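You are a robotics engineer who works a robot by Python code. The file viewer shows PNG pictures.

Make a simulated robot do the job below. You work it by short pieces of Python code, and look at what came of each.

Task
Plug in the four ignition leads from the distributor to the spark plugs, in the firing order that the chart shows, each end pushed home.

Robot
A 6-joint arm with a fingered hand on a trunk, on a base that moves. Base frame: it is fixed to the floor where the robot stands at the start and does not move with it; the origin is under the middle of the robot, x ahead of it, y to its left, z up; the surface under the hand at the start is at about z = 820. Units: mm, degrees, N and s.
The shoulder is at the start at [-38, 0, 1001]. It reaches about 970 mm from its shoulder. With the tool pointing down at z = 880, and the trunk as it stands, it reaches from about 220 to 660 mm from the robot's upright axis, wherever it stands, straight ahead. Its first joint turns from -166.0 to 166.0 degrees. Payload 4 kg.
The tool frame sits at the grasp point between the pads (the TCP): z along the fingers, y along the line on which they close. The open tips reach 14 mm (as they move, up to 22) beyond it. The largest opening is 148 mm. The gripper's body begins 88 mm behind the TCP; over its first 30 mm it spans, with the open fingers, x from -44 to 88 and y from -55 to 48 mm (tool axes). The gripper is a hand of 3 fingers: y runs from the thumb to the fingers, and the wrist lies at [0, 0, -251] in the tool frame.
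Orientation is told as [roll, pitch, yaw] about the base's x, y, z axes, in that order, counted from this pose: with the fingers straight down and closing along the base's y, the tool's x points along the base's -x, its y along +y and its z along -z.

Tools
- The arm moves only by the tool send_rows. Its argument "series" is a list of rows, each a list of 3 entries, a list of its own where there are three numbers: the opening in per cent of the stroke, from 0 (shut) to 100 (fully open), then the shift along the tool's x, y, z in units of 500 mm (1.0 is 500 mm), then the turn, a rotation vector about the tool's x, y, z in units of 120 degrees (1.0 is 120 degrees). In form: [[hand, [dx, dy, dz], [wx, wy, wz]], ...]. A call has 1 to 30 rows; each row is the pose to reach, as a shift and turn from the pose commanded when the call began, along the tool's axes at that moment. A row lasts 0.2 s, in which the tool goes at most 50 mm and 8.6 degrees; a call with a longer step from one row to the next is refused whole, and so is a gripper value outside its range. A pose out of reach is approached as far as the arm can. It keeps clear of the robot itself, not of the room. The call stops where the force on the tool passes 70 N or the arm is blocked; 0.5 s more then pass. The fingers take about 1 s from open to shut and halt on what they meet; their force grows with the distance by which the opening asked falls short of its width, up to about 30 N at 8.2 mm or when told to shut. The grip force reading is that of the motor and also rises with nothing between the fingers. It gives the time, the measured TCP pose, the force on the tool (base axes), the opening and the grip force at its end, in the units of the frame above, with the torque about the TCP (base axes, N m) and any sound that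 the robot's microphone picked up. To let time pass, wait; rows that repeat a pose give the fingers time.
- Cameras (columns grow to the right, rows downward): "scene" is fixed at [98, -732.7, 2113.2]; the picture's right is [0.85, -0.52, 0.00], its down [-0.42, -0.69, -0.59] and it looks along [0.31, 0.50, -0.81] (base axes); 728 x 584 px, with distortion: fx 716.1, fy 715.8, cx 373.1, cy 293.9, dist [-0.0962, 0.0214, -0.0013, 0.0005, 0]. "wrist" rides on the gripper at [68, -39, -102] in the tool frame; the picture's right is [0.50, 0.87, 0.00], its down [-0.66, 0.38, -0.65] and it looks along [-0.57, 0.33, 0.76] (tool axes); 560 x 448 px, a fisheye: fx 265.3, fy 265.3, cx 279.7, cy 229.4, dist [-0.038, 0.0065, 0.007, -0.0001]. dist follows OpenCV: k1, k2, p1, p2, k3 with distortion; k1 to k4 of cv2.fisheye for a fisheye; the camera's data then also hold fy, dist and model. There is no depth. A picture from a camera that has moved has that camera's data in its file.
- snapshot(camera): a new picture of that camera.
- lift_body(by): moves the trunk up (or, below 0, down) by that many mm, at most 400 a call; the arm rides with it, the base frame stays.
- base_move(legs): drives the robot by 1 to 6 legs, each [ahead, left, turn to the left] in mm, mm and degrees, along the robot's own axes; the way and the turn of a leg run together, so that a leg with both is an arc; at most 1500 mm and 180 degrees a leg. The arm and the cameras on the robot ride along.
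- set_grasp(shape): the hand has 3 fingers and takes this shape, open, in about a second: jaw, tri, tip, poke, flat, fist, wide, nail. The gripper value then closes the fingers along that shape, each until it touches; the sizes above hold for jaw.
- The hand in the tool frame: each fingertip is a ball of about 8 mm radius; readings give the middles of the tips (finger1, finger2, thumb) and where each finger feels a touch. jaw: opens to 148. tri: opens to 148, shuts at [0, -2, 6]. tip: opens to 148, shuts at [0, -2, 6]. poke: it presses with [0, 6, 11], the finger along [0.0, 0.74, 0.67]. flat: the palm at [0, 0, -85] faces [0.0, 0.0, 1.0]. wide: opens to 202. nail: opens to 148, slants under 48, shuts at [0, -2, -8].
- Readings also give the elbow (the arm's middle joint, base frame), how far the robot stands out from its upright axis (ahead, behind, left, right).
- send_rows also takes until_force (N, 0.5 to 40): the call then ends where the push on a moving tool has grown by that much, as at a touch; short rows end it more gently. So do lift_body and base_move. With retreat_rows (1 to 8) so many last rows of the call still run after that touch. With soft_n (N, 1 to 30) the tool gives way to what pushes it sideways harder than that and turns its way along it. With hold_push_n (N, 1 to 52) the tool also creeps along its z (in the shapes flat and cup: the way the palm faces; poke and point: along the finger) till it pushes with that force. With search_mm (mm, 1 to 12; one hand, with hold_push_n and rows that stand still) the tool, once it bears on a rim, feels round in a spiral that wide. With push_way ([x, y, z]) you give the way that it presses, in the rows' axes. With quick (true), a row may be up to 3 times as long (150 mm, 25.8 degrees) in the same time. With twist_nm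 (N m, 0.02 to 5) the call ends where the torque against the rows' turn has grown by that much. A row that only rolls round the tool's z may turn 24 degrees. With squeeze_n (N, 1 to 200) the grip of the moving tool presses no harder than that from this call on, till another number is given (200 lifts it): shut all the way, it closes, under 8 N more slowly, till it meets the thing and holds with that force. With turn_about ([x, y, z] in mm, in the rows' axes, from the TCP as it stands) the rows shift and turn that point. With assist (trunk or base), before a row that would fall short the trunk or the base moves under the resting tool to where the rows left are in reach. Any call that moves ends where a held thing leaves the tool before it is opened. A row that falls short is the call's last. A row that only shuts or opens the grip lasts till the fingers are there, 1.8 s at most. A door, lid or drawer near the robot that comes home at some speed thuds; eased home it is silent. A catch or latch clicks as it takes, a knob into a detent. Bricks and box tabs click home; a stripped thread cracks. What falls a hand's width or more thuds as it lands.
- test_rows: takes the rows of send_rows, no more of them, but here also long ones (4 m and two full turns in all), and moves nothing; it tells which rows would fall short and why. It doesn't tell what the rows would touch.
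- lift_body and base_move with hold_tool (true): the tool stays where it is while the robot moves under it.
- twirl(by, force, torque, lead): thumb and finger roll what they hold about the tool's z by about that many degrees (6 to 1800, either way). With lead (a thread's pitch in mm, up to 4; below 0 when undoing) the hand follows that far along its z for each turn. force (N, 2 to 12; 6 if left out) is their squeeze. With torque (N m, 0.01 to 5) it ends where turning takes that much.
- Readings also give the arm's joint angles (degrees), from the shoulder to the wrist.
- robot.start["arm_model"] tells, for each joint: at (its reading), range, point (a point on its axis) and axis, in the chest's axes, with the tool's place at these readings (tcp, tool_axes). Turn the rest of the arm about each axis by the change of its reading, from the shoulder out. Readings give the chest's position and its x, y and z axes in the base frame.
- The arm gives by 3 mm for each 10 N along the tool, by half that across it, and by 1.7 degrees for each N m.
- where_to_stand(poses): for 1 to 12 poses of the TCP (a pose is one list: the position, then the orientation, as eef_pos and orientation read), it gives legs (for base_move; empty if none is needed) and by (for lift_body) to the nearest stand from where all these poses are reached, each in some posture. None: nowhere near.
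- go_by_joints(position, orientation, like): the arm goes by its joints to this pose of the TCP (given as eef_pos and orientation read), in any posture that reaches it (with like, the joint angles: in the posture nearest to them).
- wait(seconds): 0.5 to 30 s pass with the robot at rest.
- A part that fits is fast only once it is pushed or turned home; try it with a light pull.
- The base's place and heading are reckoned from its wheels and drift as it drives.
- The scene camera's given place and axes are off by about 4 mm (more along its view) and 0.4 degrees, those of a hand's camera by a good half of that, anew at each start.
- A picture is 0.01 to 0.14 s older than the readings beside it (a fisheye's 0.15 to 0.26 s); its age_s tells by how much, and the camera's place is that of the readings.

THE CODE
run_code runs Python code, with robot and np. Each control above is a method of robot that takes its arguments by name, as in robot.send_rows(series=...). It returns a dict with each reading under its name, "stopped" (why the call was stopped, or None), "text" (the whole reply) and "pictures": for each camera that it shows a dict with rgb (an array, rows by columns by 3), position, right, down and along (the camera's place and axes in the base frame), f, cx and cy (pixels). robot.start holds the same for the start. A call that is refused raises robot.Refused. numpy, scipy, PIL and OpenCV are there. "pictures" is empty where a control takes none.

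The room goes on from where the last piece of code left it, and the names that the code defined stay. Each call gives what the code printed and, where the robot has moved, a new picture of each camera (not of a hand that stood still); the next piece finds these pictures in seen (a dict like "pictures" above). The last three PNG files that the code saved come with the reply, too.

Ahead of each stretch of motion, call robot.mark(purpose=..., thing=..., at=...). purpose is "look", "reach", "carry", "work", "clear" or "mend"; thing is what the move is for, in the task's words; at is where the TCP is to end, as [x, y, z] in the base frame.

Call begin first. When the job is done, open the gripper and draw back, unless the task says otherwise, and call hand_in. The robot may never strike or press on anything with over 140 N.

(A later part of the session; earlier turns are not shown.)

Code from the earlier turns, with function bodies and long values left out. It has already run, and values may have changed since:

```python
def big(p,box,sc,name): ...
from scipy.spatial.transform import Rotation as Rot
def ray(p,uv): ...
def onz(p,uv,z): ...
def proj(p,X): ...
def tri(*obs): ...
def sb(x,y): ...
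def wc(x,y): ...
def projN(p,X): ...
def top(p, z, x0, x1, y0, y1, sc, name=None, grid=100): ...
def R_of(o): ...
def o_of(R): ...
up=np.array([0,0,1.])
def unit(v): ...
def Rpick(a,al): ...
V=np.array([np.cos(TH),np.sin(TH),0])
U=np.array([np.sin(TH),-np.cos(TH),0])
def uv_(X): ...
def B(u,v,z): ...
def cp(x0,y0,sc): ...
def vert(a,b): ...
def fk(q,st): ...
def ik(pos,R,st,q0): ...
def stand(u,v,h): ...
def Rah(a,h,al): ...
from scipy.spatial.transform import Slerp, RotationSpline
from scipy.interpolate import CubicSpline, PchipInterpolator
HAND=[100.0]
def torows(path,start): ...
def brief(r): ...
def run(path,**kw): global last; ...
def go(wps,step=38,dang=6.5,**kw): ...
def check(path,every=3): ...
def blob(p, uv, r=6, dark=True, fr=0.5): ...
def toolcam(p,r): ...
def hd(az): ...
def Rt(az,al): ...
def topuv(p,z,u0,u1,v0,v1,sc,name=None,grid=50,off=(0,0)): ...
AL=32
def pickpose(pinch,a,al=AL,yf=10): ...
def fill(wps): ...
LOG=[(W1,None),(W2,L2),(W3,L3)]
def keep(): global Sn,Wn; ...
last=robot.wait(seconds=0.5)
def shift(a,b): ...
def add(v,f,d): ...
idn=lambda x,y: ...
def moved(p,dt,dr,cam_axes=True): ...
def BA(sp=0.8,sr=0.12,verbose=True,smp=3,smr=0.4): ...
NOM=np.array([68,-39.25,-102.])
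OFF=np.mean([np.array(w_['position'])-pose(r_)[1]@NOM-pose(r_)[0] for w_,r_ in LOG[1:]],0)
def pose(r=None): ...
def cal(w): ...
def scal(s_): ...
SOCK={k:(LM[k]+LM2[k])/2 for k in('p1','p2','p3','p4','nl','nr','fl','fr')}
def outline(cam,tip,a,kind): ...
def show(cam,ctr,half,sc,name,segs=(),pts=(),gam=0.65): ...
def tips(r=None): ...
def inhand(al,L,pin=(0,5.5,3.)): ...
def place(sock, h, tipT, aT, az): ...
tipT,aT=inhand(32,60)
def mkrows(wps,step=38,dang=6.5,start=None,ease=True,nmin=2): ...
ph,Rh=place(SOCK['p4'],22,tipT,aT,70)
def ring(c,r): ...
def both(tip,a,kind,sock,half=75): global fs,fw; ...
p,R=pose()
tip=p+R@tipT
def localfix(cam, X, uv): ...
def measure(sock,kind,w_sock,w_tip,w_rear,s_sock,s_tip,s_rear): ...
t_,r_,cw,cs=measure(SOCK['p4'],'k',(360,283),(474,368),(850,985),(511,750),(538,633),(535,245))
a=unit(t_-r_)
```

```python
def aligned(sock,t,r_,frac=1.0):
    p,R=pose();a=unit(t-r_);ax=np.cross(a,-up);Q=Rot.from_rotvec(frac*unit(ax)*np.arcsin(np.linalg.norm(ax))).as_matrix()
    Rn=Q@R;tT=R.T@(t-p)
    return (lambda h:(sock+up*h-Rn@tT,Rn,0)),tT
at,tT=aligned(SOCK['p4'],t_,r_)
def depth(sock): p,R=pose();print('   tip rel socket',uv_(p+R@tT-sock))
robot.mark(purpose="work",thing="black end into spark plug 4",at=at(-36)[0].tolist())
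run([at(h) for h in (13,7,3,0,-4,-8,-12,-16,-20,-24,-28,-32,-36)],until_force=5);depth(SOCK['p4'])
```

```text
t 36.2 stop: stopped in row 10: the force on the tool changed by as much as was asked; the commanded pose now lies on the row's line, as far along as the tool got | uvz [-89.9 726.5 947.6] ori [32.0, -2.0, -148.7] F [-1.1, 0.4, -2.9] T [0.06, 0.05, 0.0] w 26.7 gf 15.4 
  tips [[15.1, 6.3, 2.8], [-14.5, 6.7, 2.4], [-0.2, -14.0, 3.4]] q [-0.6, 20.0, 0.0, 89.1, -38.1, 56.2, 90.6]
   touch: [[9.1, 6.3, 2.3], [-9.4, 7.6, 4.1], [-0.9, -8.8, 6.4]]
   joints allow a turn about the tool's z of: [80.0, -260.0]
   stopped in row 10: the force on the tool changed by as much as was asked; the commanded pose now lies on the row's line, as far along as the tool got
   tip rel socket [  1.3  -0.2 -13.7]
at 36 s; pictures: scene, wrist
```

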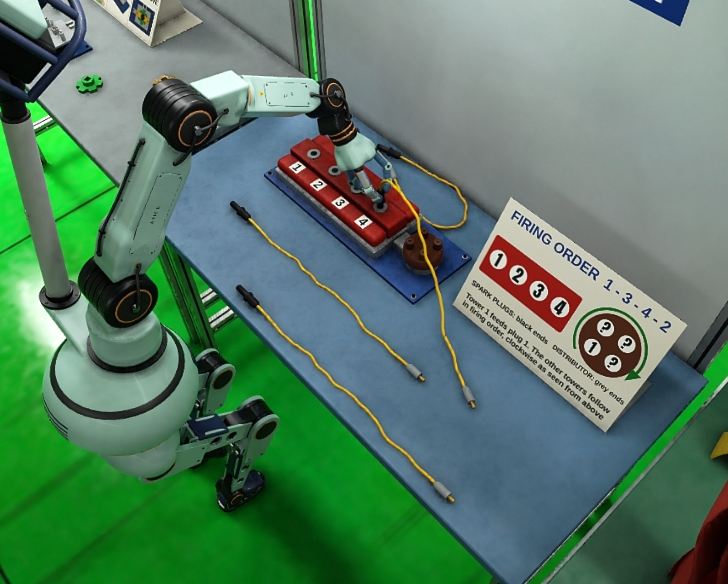

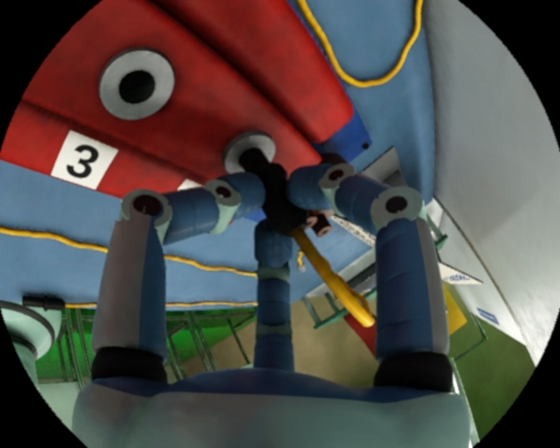

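```python
def push(dist,F,step=3.0,**kw):
    p,R=pose();n=int(np.ceil(abs(dist)/step));return run([(p-up*dist*(i+1)/n,R,0) for i in range(n)],until_force=F,**kw)
push(30,20);depth(SOCK['p4'])
```

```text
t 38.6 stop: None | uvz [-90.4 726.6 925.4] ori [32.5, -1.7, -148.8] F [-0.8, -0.8, 13.8] T [-0.08, -0.04, 0.0] w 28.5 gf 15.2 
  tips [[14.2, 7.1, 2.6], [-15.1, 7.5, 3.5], [0.4, -13.3, 1.7]] q [-0.9, 21.6, 0.0, 90.8, -40.2, 53.6, 93.8]
   touch: [[8.9, 5.9, 1.9], [-10.5, 8.7, 3.9], [-0.8, -7.5, 5.8]]
   joints allow a turn about the tool's z of: [70.0, -260.0]
   heard: snap
   tip rel socket [  1.2   0.4 -35.9]
at 39 s; pictures: scene, wrist
```

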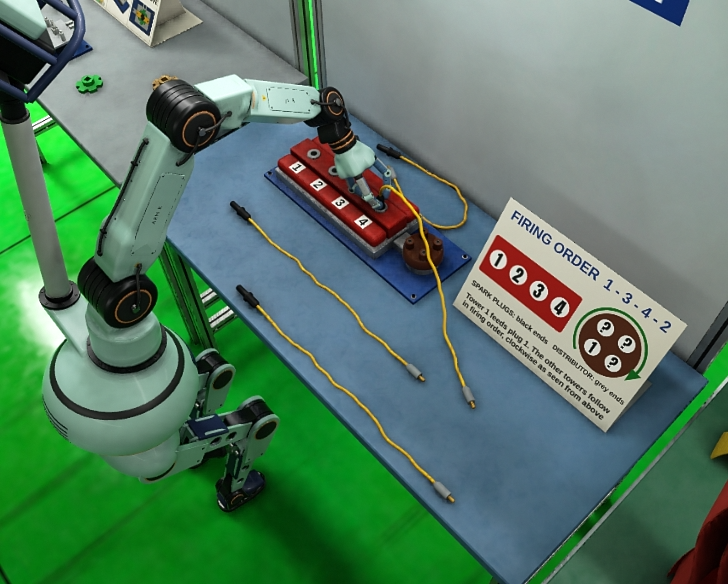

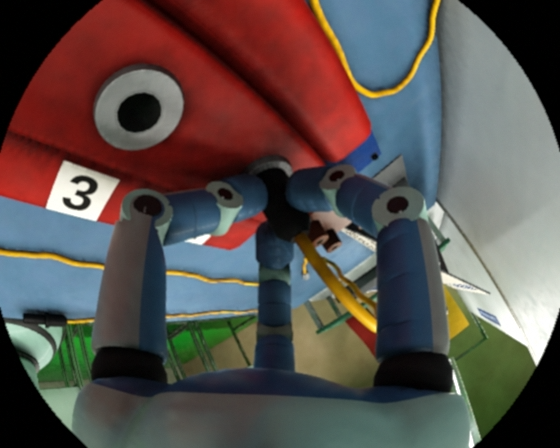

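```python
def tug(d):
    p,R=pose();return run([(p+up*d*.5,R,0),(p+up*d,R,0),(p+up*d,R,0)])
tug(9.5);depth(SOCK['p4'])
topuv(scal(seen['scene']),830,200,500,420,660,4,'a.png',grid=20);
```

```text
t 39.7 stop: None | uvz [-90.1 725.4 928.5] ori [32.2, -2.1, -148.8] F [2.3, -0.4, -1.6] T [-0.02, -0.01, -0.01] w 26.7 gf 15.1 
  tips [[14.3, 7.0, 3.0], [-14.4, 8.7, 4.2], [0.4, -13.3, 1.7]] q [-0.7, 21.2, 0.0, 90.6, -39.4, 54.0, 92.9]
   touch: [[10.3, 6.4, 2.8], [-9.8, 8.3, 4.2], [-0.4, -7.4, 6.2]]
   joints allow a turn about the tool's z of: [80.0, -260.0]
   tip rel socket [  1.5  -1.3 -32.8]
at 40 s; pictures: scene, wrist, a.png
```

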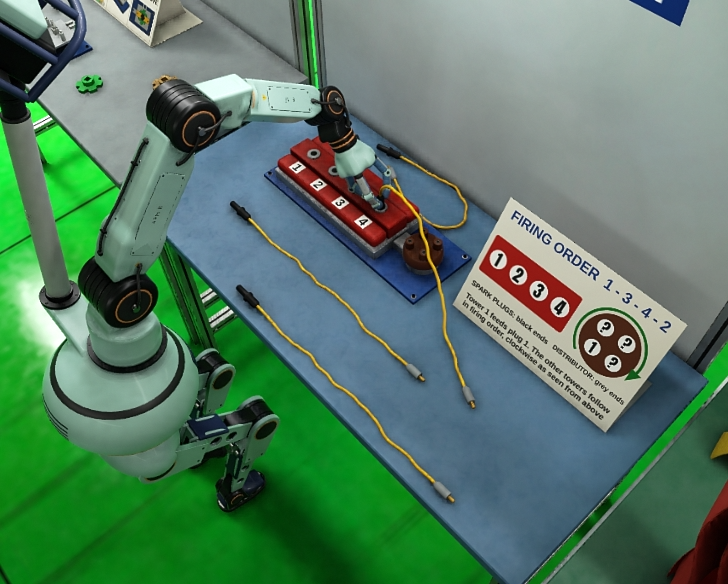

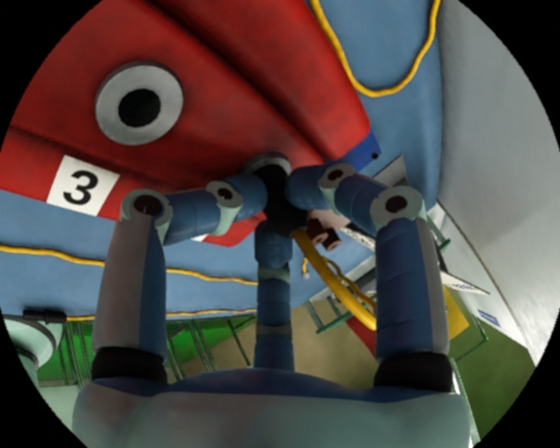

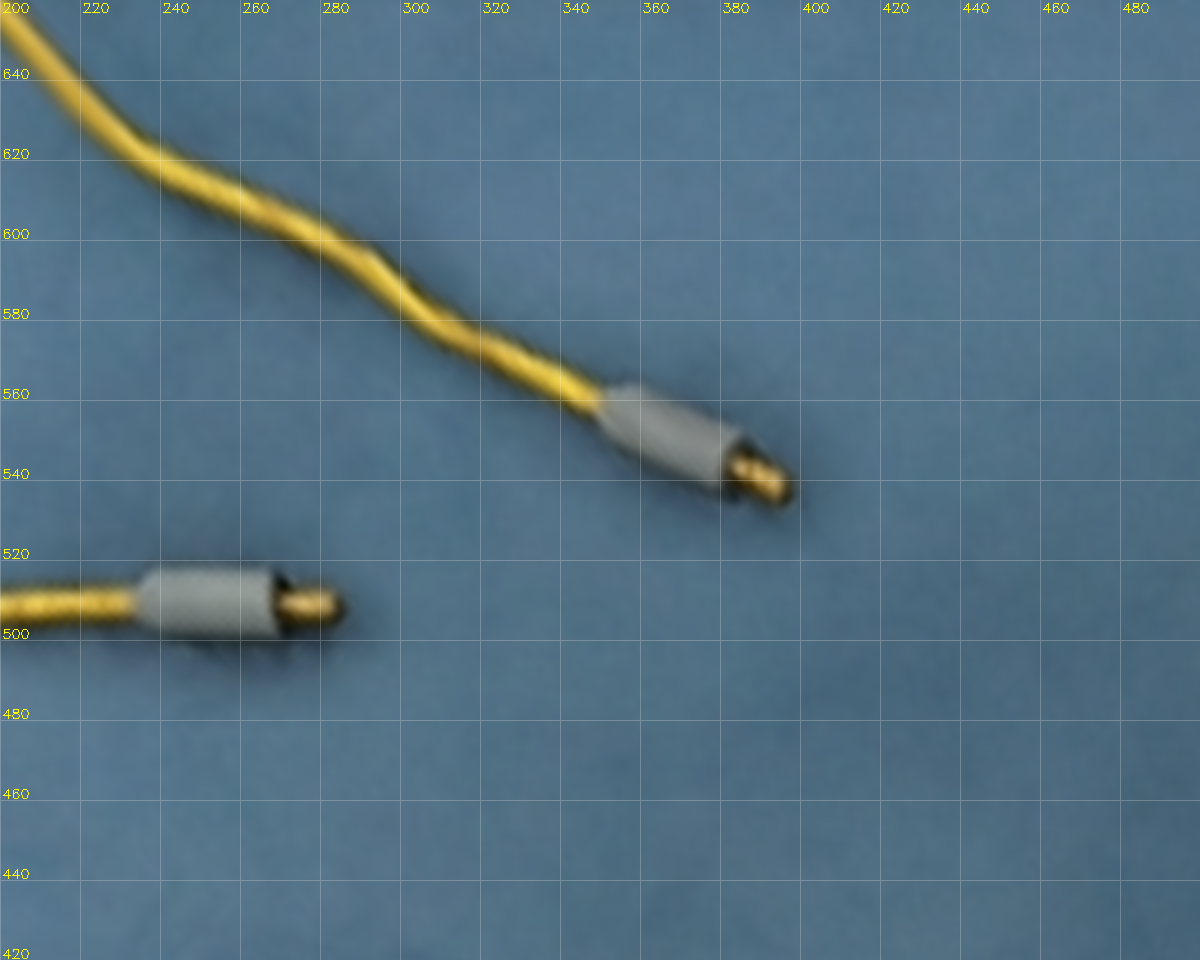

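```python
tug(2.5);depth(SOCK['p4'])
aG=unit(B(397-350,538-559,0))
pG,RG=pickpose(B(397,538,830.5)-aG*38,aG,yf=13)
p,R=pose()
def leave(d=70):
    p,R=pose();return [(p+up*0.5,R,21),(p+up*4-R[:,2]*3,R,25),(p+up*9-R[:,2]*14,R,27)],p+up*12-R[:,2]*d
l1,pw=leave()
HAND[0]=27
path=l1+mkrows(fill([(pw,R,27),(B(60,630,1090),None,27),(pG+up*45-aG*10,RG,26)]),step=40,dang=7,start=l1[-1][:2]);HAND[0]=0
check(path)
```

```text
t 40.8 stop: None | uvz [-91.1 726.4 929. ] ori [32.1, -2.0, -148.8] F [1.8, -0.4, -4.9] T [0.05, -0.01, 0.01] w 27.4 gf 15.3 
  tips [[16.1, 5.9, 3.7], [-14.0, 6.5, 4.4], [0.7, -12.9, 0.9]] q [-0.7, 21.2, 0.0, 90.5, -39.3, 54.1, 92.8]
   touch: [[8.6, 4.5, 3.0], [-10.6, 8.0, 3.9], [-1.2, -7.7, 4.8]]
   joints allow a turn about the tool's z of: [80.0, -260.0]
   tip rel socket [  0.3  -0.3 -32.3]
0 [-91.1 726.4 929.5] [ -0.9  21.1   0.   90.2 -39.1  54.5  92.6] 0.0 wrist [-218.8  687.3 1142. ]
3 [-111.1  721.6  969.1] [ -3.2  18.1   0.   88.3 -37.5  59.7  91. ] 0.0 wrist [-238.8  682.5 1181.6]
6 [-109.   696.6 1034.9] [ -2.3  13.6   0.   83.  -31.4  70.7  69.8] 0.0 wrist [-229.9  675.4 1253.9]
9 [ -32.1  661.2 1073.7] [  7.8  12.3   0.   78.2 -26.8  77.9  37.7] 0.0 wrist [-148.4  669.7 1296. ]
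12 [  54.4  631.6 1089.9] [ 17.8  15.4   0.   72.1 -26.7  82.8   8.2] 0.0 wrist [ -64.7  669.9 1307.5]
15 [ 122.2  612.5 1081.9] [ 23.7  20.3   0.   68.  -30.6  84.4 -15.3] 0.0 wrist [  -6.5  676.8 1287.6]
18 [ 189.1  594.7 1054.3] [ 28.2  25.3   0.   67.7 -36.7  81.  -35.1] 0.0 wrist [  45.   678.  1242.3]
21 [ 255.1  578.4 1006.2] [ 32.   30.9   0.   70.2 -44.7  73.5 -50.4] 0.0 wrist [  91.9  671.3 1172.8]
24 [320.1 563.9 936.6] [ 35.5  38.5   0.   72.8 -55.3  63.8 -60.9] 0.0 wrist [ 136.5  655.7 1080.9]
27 [354.8 556.8 889.7] [ 37.4  44.    0.   73.  -62.5  58.7 -64.8] 0.0 wrist [ 160.5  643.7 1022.7]
at 41 s; pictures: scene, wrist
```

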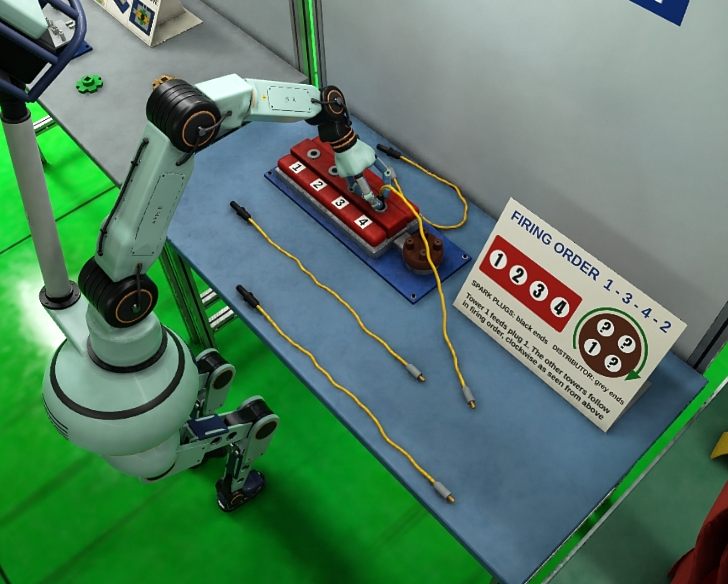

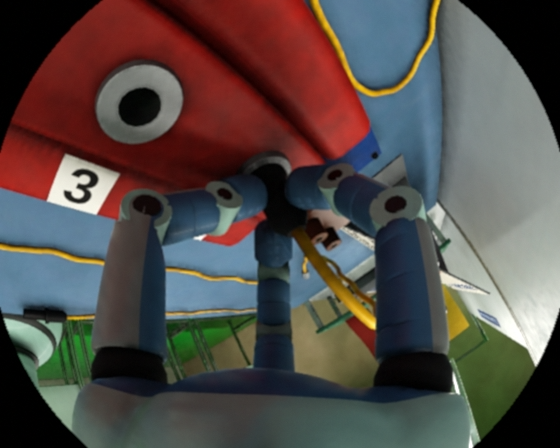

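```python
def release(thing,d=60,op=27):
    p,R=pose();z=R[:,2];e=p+up*10-z*d
    robot.mark(purpose="clear",thing=thing,at=e.tolist())
    return run([(p,R,op-6),(p+up*2-z*2,R,op-2),(p+up*6-z*12,R,op),(p+up*9-z*(d*.6),R,op),(e,R,op)])
release("black end in spark plug 4")
robot.mark(purpose="reach",thing="grey end of the lead from plug 4",at=pG.tolist())
run(mkrows(fill([(B(-90,690,1050),None,27),(B(60,630,1085),None,27),(pG+up*45-aG*10,RG,26)]),step=40,dang=7.5))
keep()
topuv(cal(Wn),830.5,320,440,500,600,8,'a.png',grid=10);
big(Sn,(350,160,450,290),8,'b.png')
```

```text
t 43.1 stop: None | uvz [-119.8  718.5  991.7] ori [32.2, -1.9, -148.9] F [-0.3, -0.4, 0.2] T [0.0, 0.02, 0.03] w 40.1 gf 0.0 
  tips [[23.7, 14.3, 5.9], [-23.7, 13.7, 5.5], [-0.1, -26.9, 6.6]] q [-4.3, 16.4, 0.0, 87.6, -37.0, 62.3, 90.4]
   joints allow a turn about the tool's z of: [80.0, -260.0]
t 47.9 stop: None | uvz [353.5 556.8 890.3] ori [-58.0, 0.0, -13.2] F [-0.1, 0.4, -0.2] T [0.01, 0.01, 0.0] w 40.1 gf 0.1 
  tips [[23.7, 14.3, 5.9], [-23.0, 14.2, 6.2], [0.2, -27.2, 6.3]] q [37.4, 44.0, 0.0, 73.2, -62.6, 58.7, -64.4]
   joints allow a turn about the tool's z of: [230.0, -100.0]
cam in tool [  38.2  224.2 -550. ] # 7
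at 48 s; pictures: scene, wrist, a.png, b.png
```

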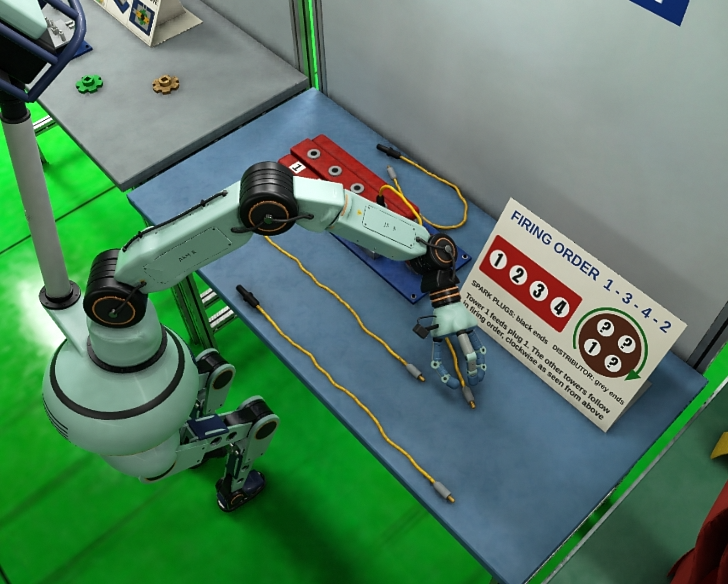

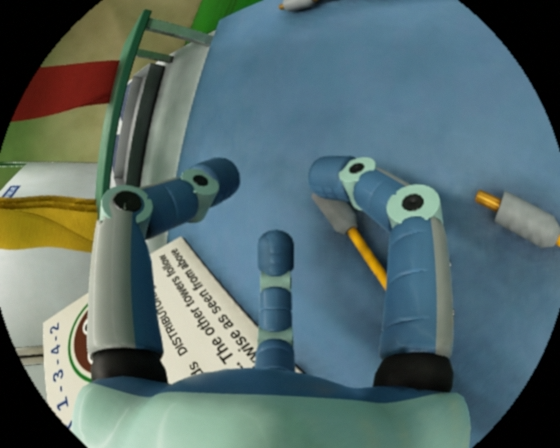

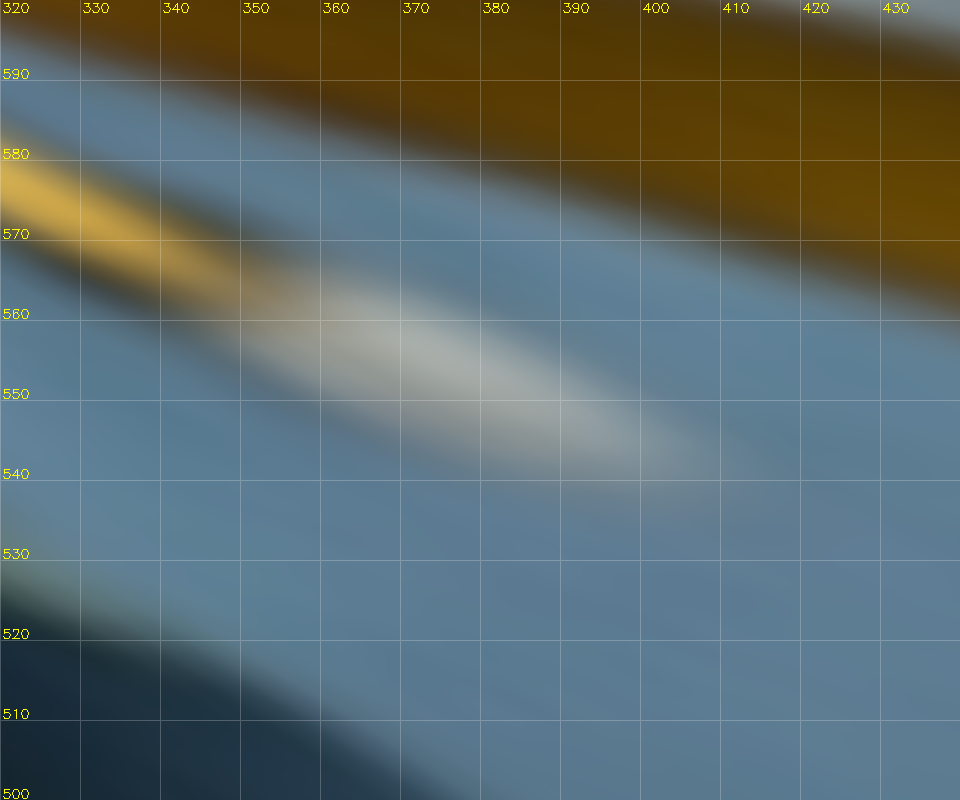

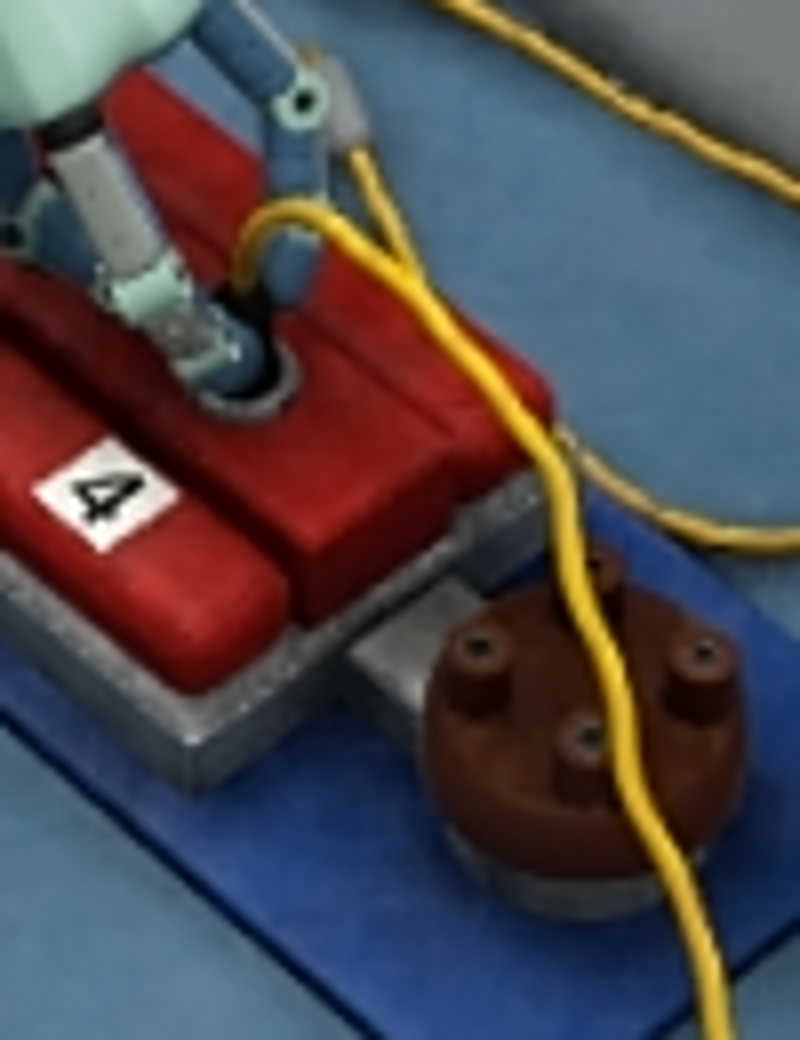

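```python
LOG.pop()
def keep(snap=True):
    global Wn,Sn
    if snap:
        Wn=robot.snapshot(camera="wrist")['pictures']['wrist'];Sn=robot.snapshot(camera="scene")['pictures']['scene']
    else: Wn,Sn=seen['wrist'],seen['scene']
    LOG.append((Wn,last));T=toolcam(Wn,last);print('cam in tool',T['position'],'#',len(LOG)-1)
keep()
topuv(cal(Wn),830.5,300,440,500,600,8,'a.png',grid=10);
big(Sn,(350,160,450,290),8,'b.png')
show(cal(Wn),B(370,550,830),80,6,'c.png',outline(cal(Wn),B(397,538,830.5),aG,'g'),tips());
```

```text
cam in tool [ 68.1 -39.1 -99.4] # 7
at 48 s; pictures: a.png, b.png, c.png
```

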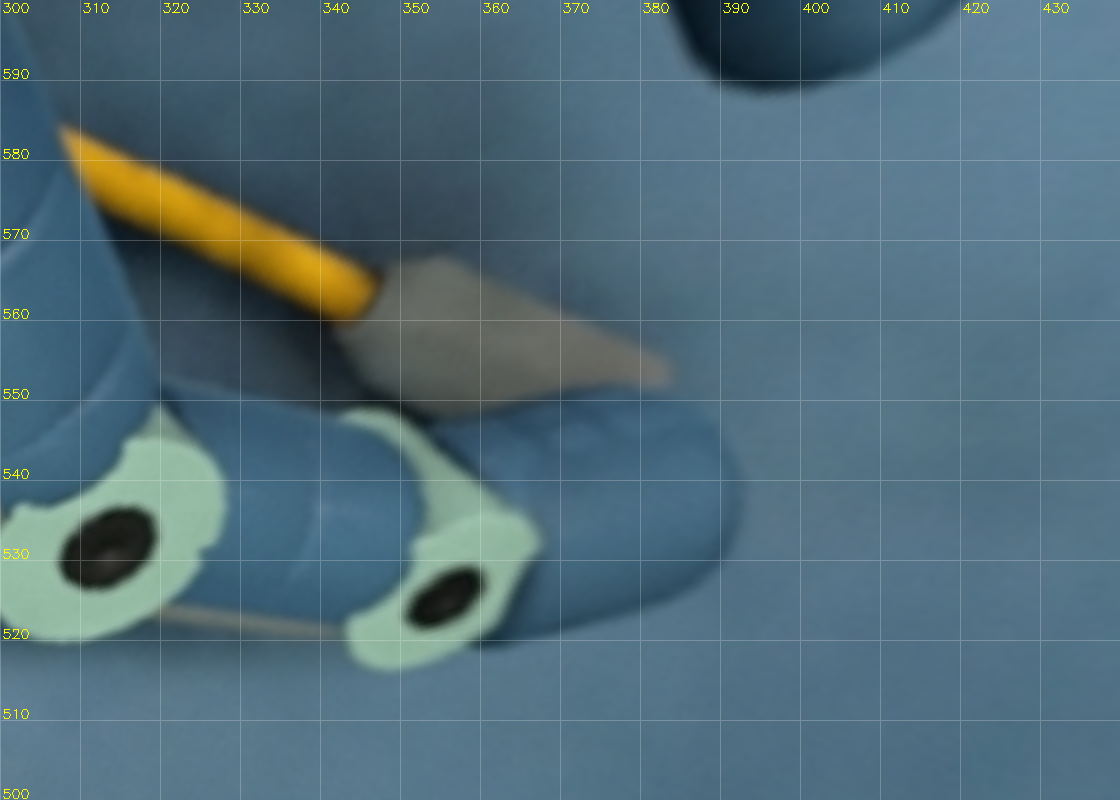

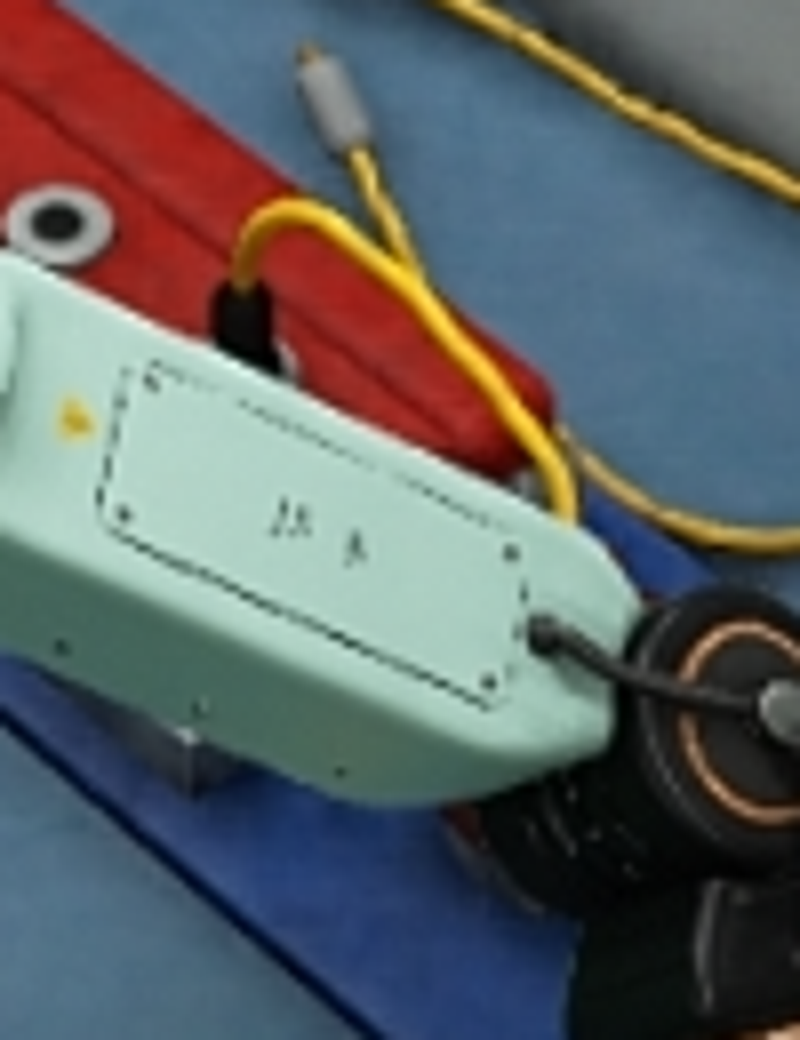

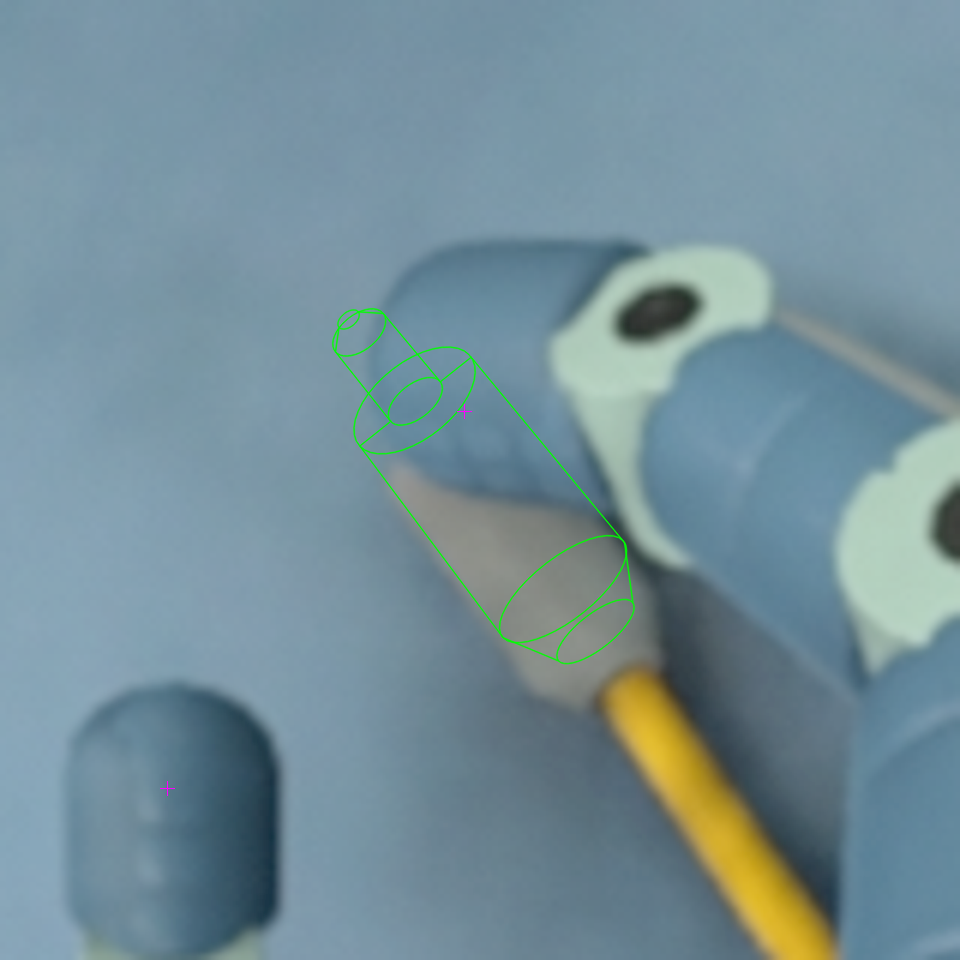

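```python
def sync():
    global OFF
    OFF=np.array(Wn['position'])-R_of(last['orientation'])@NOM-np.array(last['eef_pos'])
def descend(rear,a,back=13,op=26,al=AL):
    a=unit(a);pp,Rp=pickpose(rear+a*back,a,al,yf=13)
    return run(mkrows([(pp+up*14-a*2,Rp,op),(pp-up*5,Rp,op)],step=8,ease=False),until_force=2.5)
def close(d=np.zeros(3),F=15):
    p,R=pose()
    return run([(p-up*1.5+d*.5,R,20),(p-up*3.3+d,R,14),(p-up*3.8+d,R,0),(p-up*3.8+d,R,0)],squeeze_n=F)
sync();print(uv_(OFF))
aG=unit(B(.915,-.40,0))
descend(B(344,561.5,830.5),aG,back=13.5)
keep()
show(cal(Wn),B(365,552,830),80,6,'c.png',outline(cal(Wn),B(344,561.5,830.5)+51*aG,aG,'g'),tips());
```

```text
[ 1.1 -0.3 -0.3]
t 50.6 stop: stopped in row 7: the force on the tool changed by as much as was asked; the commanded pose now lies on the row's line, as far along as the tool got | uvz [356.6 553.3 843.1] ori [-58.0, 0.0, -12.7] F [0.0, 0.3, 0.8] T [-0.03, 0.01, -0.01] w 39.2 gf 0.0 
  tips [[23.4, 13.1, 6.0], [-22.9, 12.3, 5.9], [0.2, -27.2, 6.3]] q [37.1, 48.0, 0.0, 73.6, -65.3, 56.6, -59.7]
   touch: [[26.5, 20.0, 11.0], [-26.2, 20.2, 11.1], -]
   joints allow a turn about the tool's z of: [230.0, -110.0]
   stopped in row 7: the force on the tool changed by as much as was asked; the commanded pose now lies on the row's line, as far along as the tool got
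cam in tool [  67.4  -38.1 -103.6] # 8
at 51 s; pictures: scene, wrist, c.png
```

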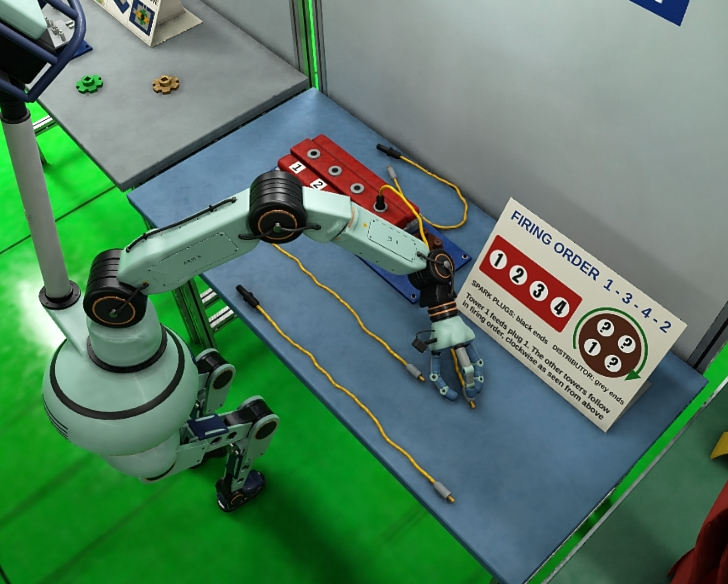

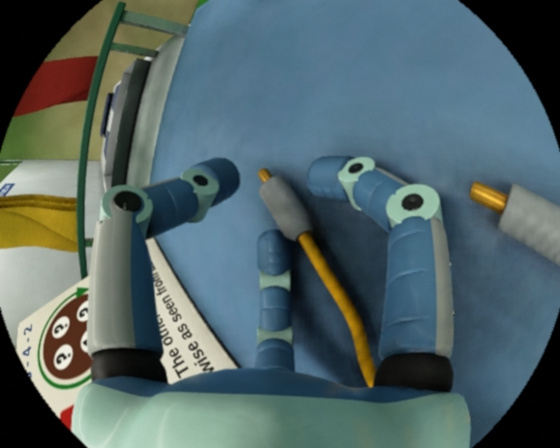

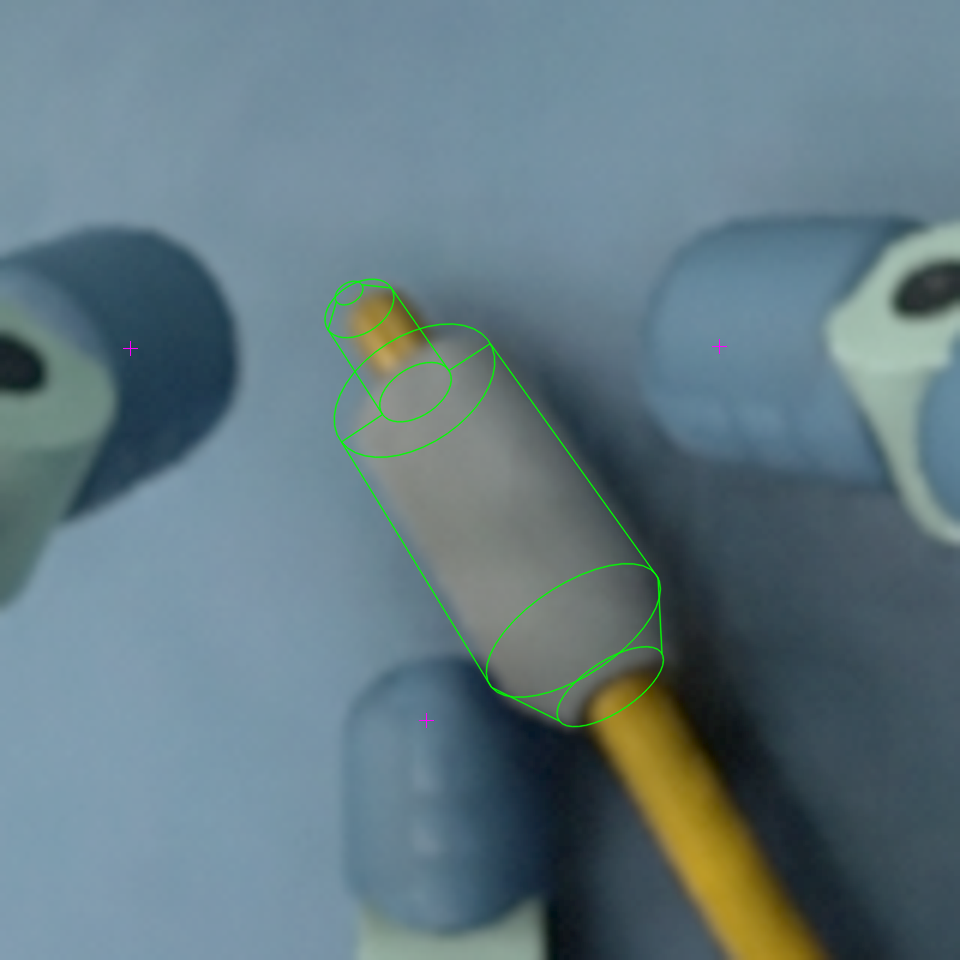

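```python
def pinch_err(rear,a,back):
    sync();p,R=pose();t=np.array(last['fingertips']);m=p+R@((t[0]+t[1])/2);e=rear+unit(a)*back-m;e[2]=0;print('pinch error',uv_(e));return e
e=pinch_err(B(344,561.3,830.5),aG,12.5)
close(np.clip(e,-3,3));keep()
tipT,aT=inhand(32,38,(0,7.5,3.5))
p,R=pose();ph,Rh=place(SOCK['fr'],22,tipT,aT,55)
path=mkrows(fill([(p+up*35,R,0),(B(230,575,985),None,0),(B(110,650,1005),None,0),(ph,Rh,0)]),step=34,dang=7);check(path)
```

```text
pinch error [2.  1.2 0. ]
t 52.1 stop: None | uvz [359.8 556.9 838.2] ori [-58.0, 0.0, -12.7] F [-0.7, 0.4, 0.0] T [-0.02, 0.01, 0.01] w 21.4 gf 14.7 
  tips [[11.9, 2.9, 2.9], [-12.3, 4.2, 3.3], [-0.1, -10.0, 1.0]] q [37.2, 48.8, 0.0, 72.8, -65.3, 56.5, -59.7]
   touch: [[8.0, 3.6, 3.0], [-8.3, 3.5, 3.2], [0.1, -4.8, 4.0]]
   joints allow a turn about the tool's z of: [230.0, -110.0]
cam in tool [  69.9  -40.1 -102.4] # 9
0 [359.8 556.9 856.8] [ 37.4  47.3   0.   72.5 -64.2  57.2 -62. ] 0.0 wrist [164.9 642.4 989.8]
3 [340.3 559.1 921.5] [ 38.1  40.9   0.   69.2 -51.1  62.  -60.7] 0.0 wrist [ 165.9  648.4 1078.4]
6 [283.5 566.4 964. ] [ 36.5  33.1   0.   71.2 -39.4  66.3 -49.4] 0.0 wrist [ 134.3  647.7 1148.8]
9 [223.8 576.4 986.7] [ 34.6  25.8   0.   76.1 -29.9  66.6 -34. ] 0.0 wrist [  97.1  636.9 1194.8]
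12 [164.7 604.3 999. ] [ 31.3  20.4   0.   79.8 -22.4  64.3 -15.9] 0.0 wrist [  54.8  633.8 1222.7]
15 [ 114.4  645.  1004.9] [ 27.1  17.1   0.   82.5 -17.9  59.1   4.4] 0.0 wrist [  13.4  637.5 1234.5]
18 [ 86.7 692.2 991.4] [ 23.5  17.2   0.   85.  -17.6  49.1  26.9] 0.0 wrist [ -14.6  646.4 1216.4]
21 [ 75.5 743.  961.5] [ 20.3  21.2   0.   85.2 -23.   39.   50.1] 0.0 wrist [ -33.  668. 1175.]
22 [ 75.3 745.6 959.8] [ 20.2  21.5   0.   85.1 -23.4  38.5  51.4] 0.0 wrist [ -33.7  669.3 1172.7]
at 52 s; pictures: scene, wrist
```

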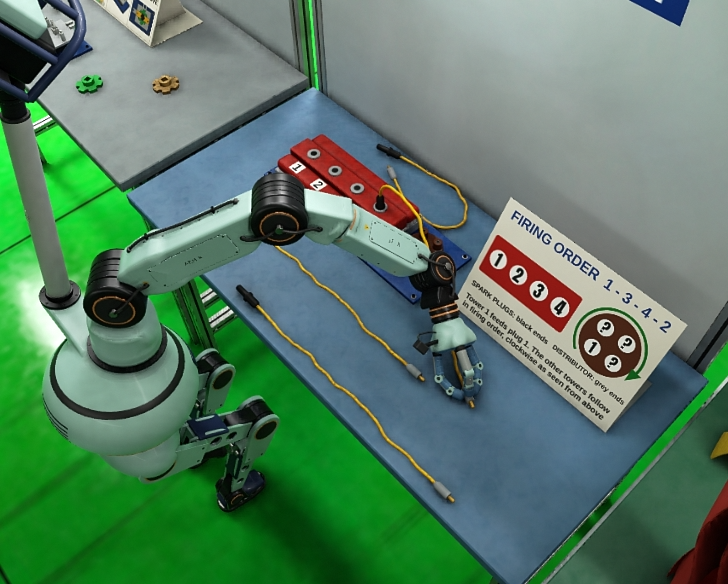

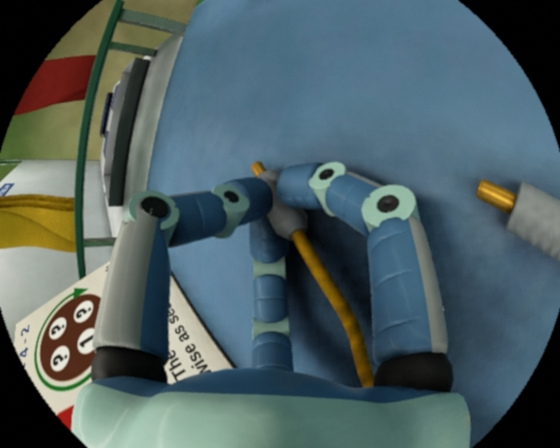

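```python
tipT,aT=inhand(32,38,(0,4.5,3.2))
ph,Rh=place(SOCK['fr'],22,tipT,aT,60)
path=mkrows(fill([(p+up*35,R,0),(B(290,525,1010),None,0),(B(160,495,1140),None,0),(B(105,525,1090),None,0),(B(140,600,1005),None,0),(B(125,700,990),None,0),(ph,Rh,0)]),step=36,dang=7);check(path,5)
robot.mark(purpose="carry",thing="grey end to the far right tower (plug 4)",at=ph.tolist())
run(path);keep();sync()
p,R=pose();both(p+R@tipT,R@aT,'g',SOCK['fr'],half=60)
```

```text
0 [359.8 556.9 855.9] [ 37.4  47.4   0.   72.5 -64.3  57.2 -61.9] 0.0 wrist [164.9 642.4 989. ]
5 [ 292.3  525.8 1006.7] [ 38.8  27.1   0.   77.4 -43.7  65.6 -55.7] 0.0 wrist [ 132.1  613.8 1178.8]
10 [ 174.5  493.5 1137.2] [ 37.9   6.5   0.   81.2 -26.6  77.4 -38.3] 0.0 wrist [  49.   553.  1346.2]
15 [ 125.1  562.8 1033. ] [ 31.9   7.8   0.   93.1 -19.2  59.3   0.1] 0.0 wrist [  18.6  570.5 1260.2]
20 [117.  713.1 985. ] [ 24.9  21.6   0.   80.  -18.9  47.9  37.3] 0.0 wrist [   7.6  663.2 1205.3]
23 [ 77.2 747.5 961.2] [ 19.3  22.9   0.   82.5 -25.8  42.2  57.7] 0.0 wrist [ -38.  681. 1174.]
t 57.6 stop: None | uvz [ 73.7 748.8 962. ] ori [32.1, -0.3, -138.6] F [0.1, -0.8, -0.8] T [-0.02, 0.0, 0.04] w 19.9 gf 14.7 
  tips [[12.4, 3.6, 2.8], [-13.2, 3.9, 3.4], [1.0, -9.4, 1.0]] q [19.0, 22.6, 0.0, 82.9, -26.1, 42.3, 57.8]
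   touch: [[7.6, 4.4, 3.0], [-7.6, 4.6, 4.3], [0.6, -3.4, 5.4]]
   joints allow a turn about the tool's z of: [110.0, -230.0]
cam in tool [  66.5  -38.8 -102.5] # 10
at 58 s; pictures: scene, wrist, a.png, b.png
```

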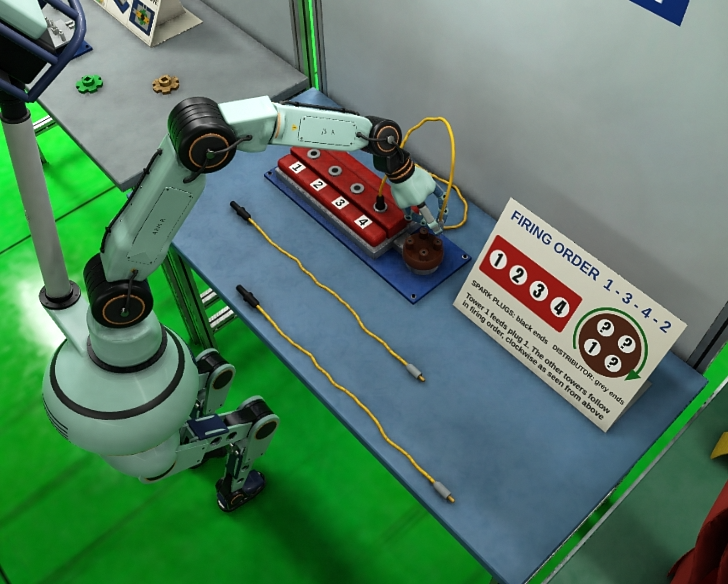

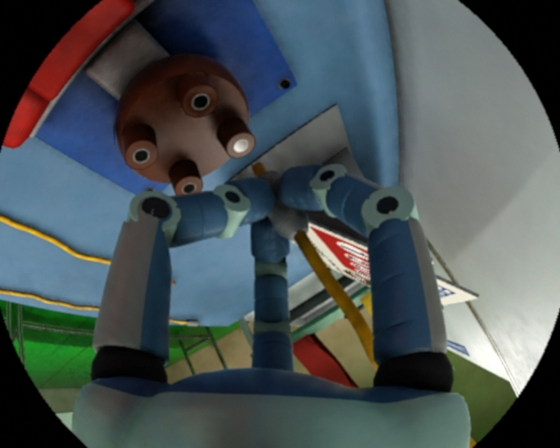

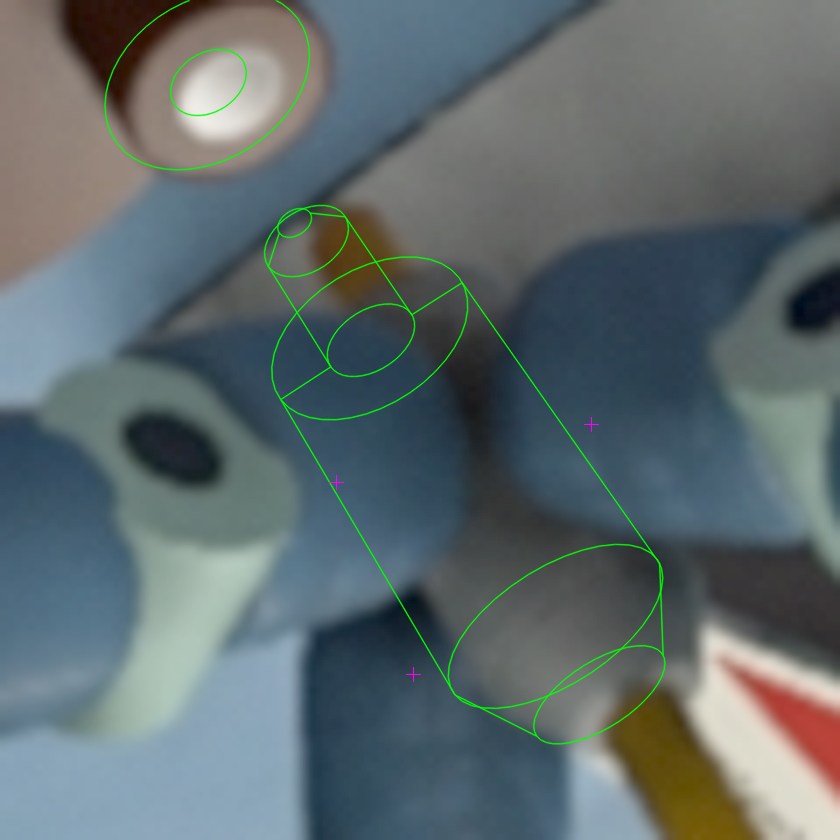

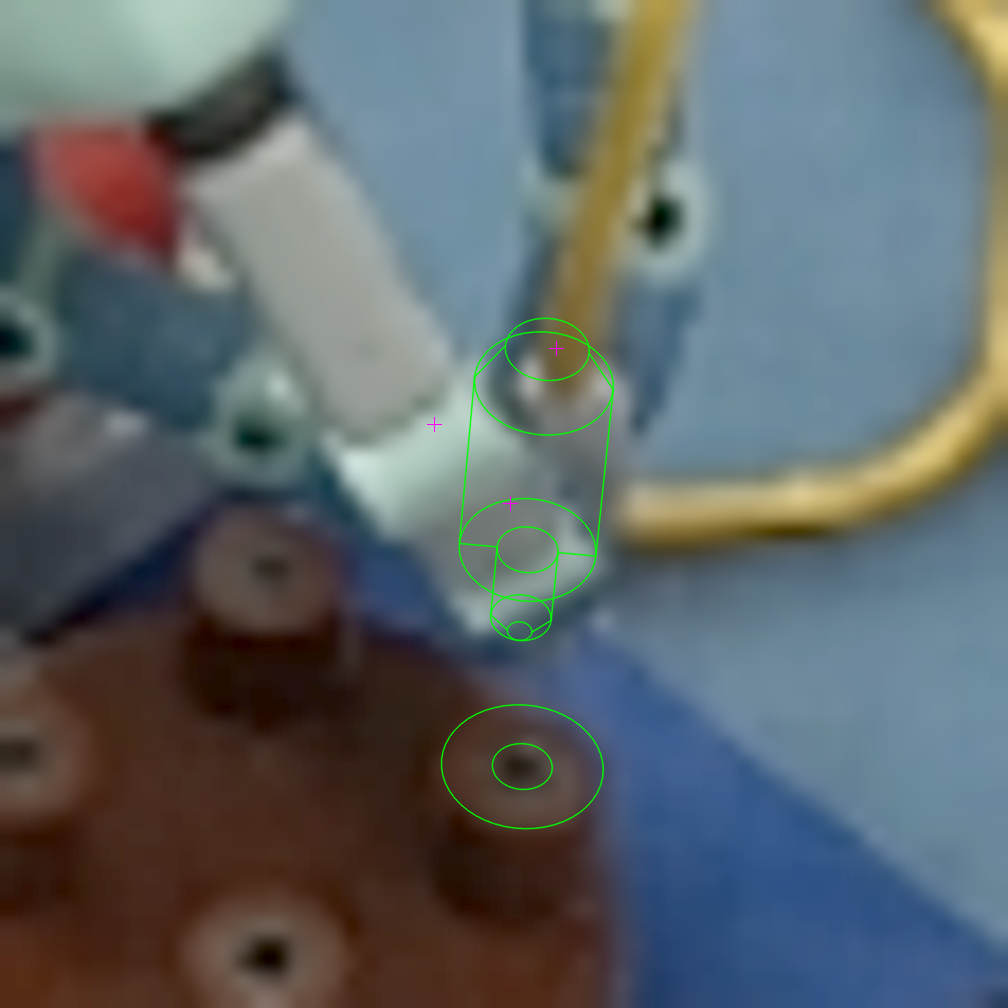

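```python
fa=show(cal(Wn),(200,140),75,7,'a.png',[ring(SOCK[k],r_) for k in('nl','nr','fl','fr') for r_ in(10,)],gam=0.6)
fb=show(cal(Wn),(270,190),58,9,'b.png',gam=0.5)
```

```text
at 58 s; pictures: a.png, b.png
```

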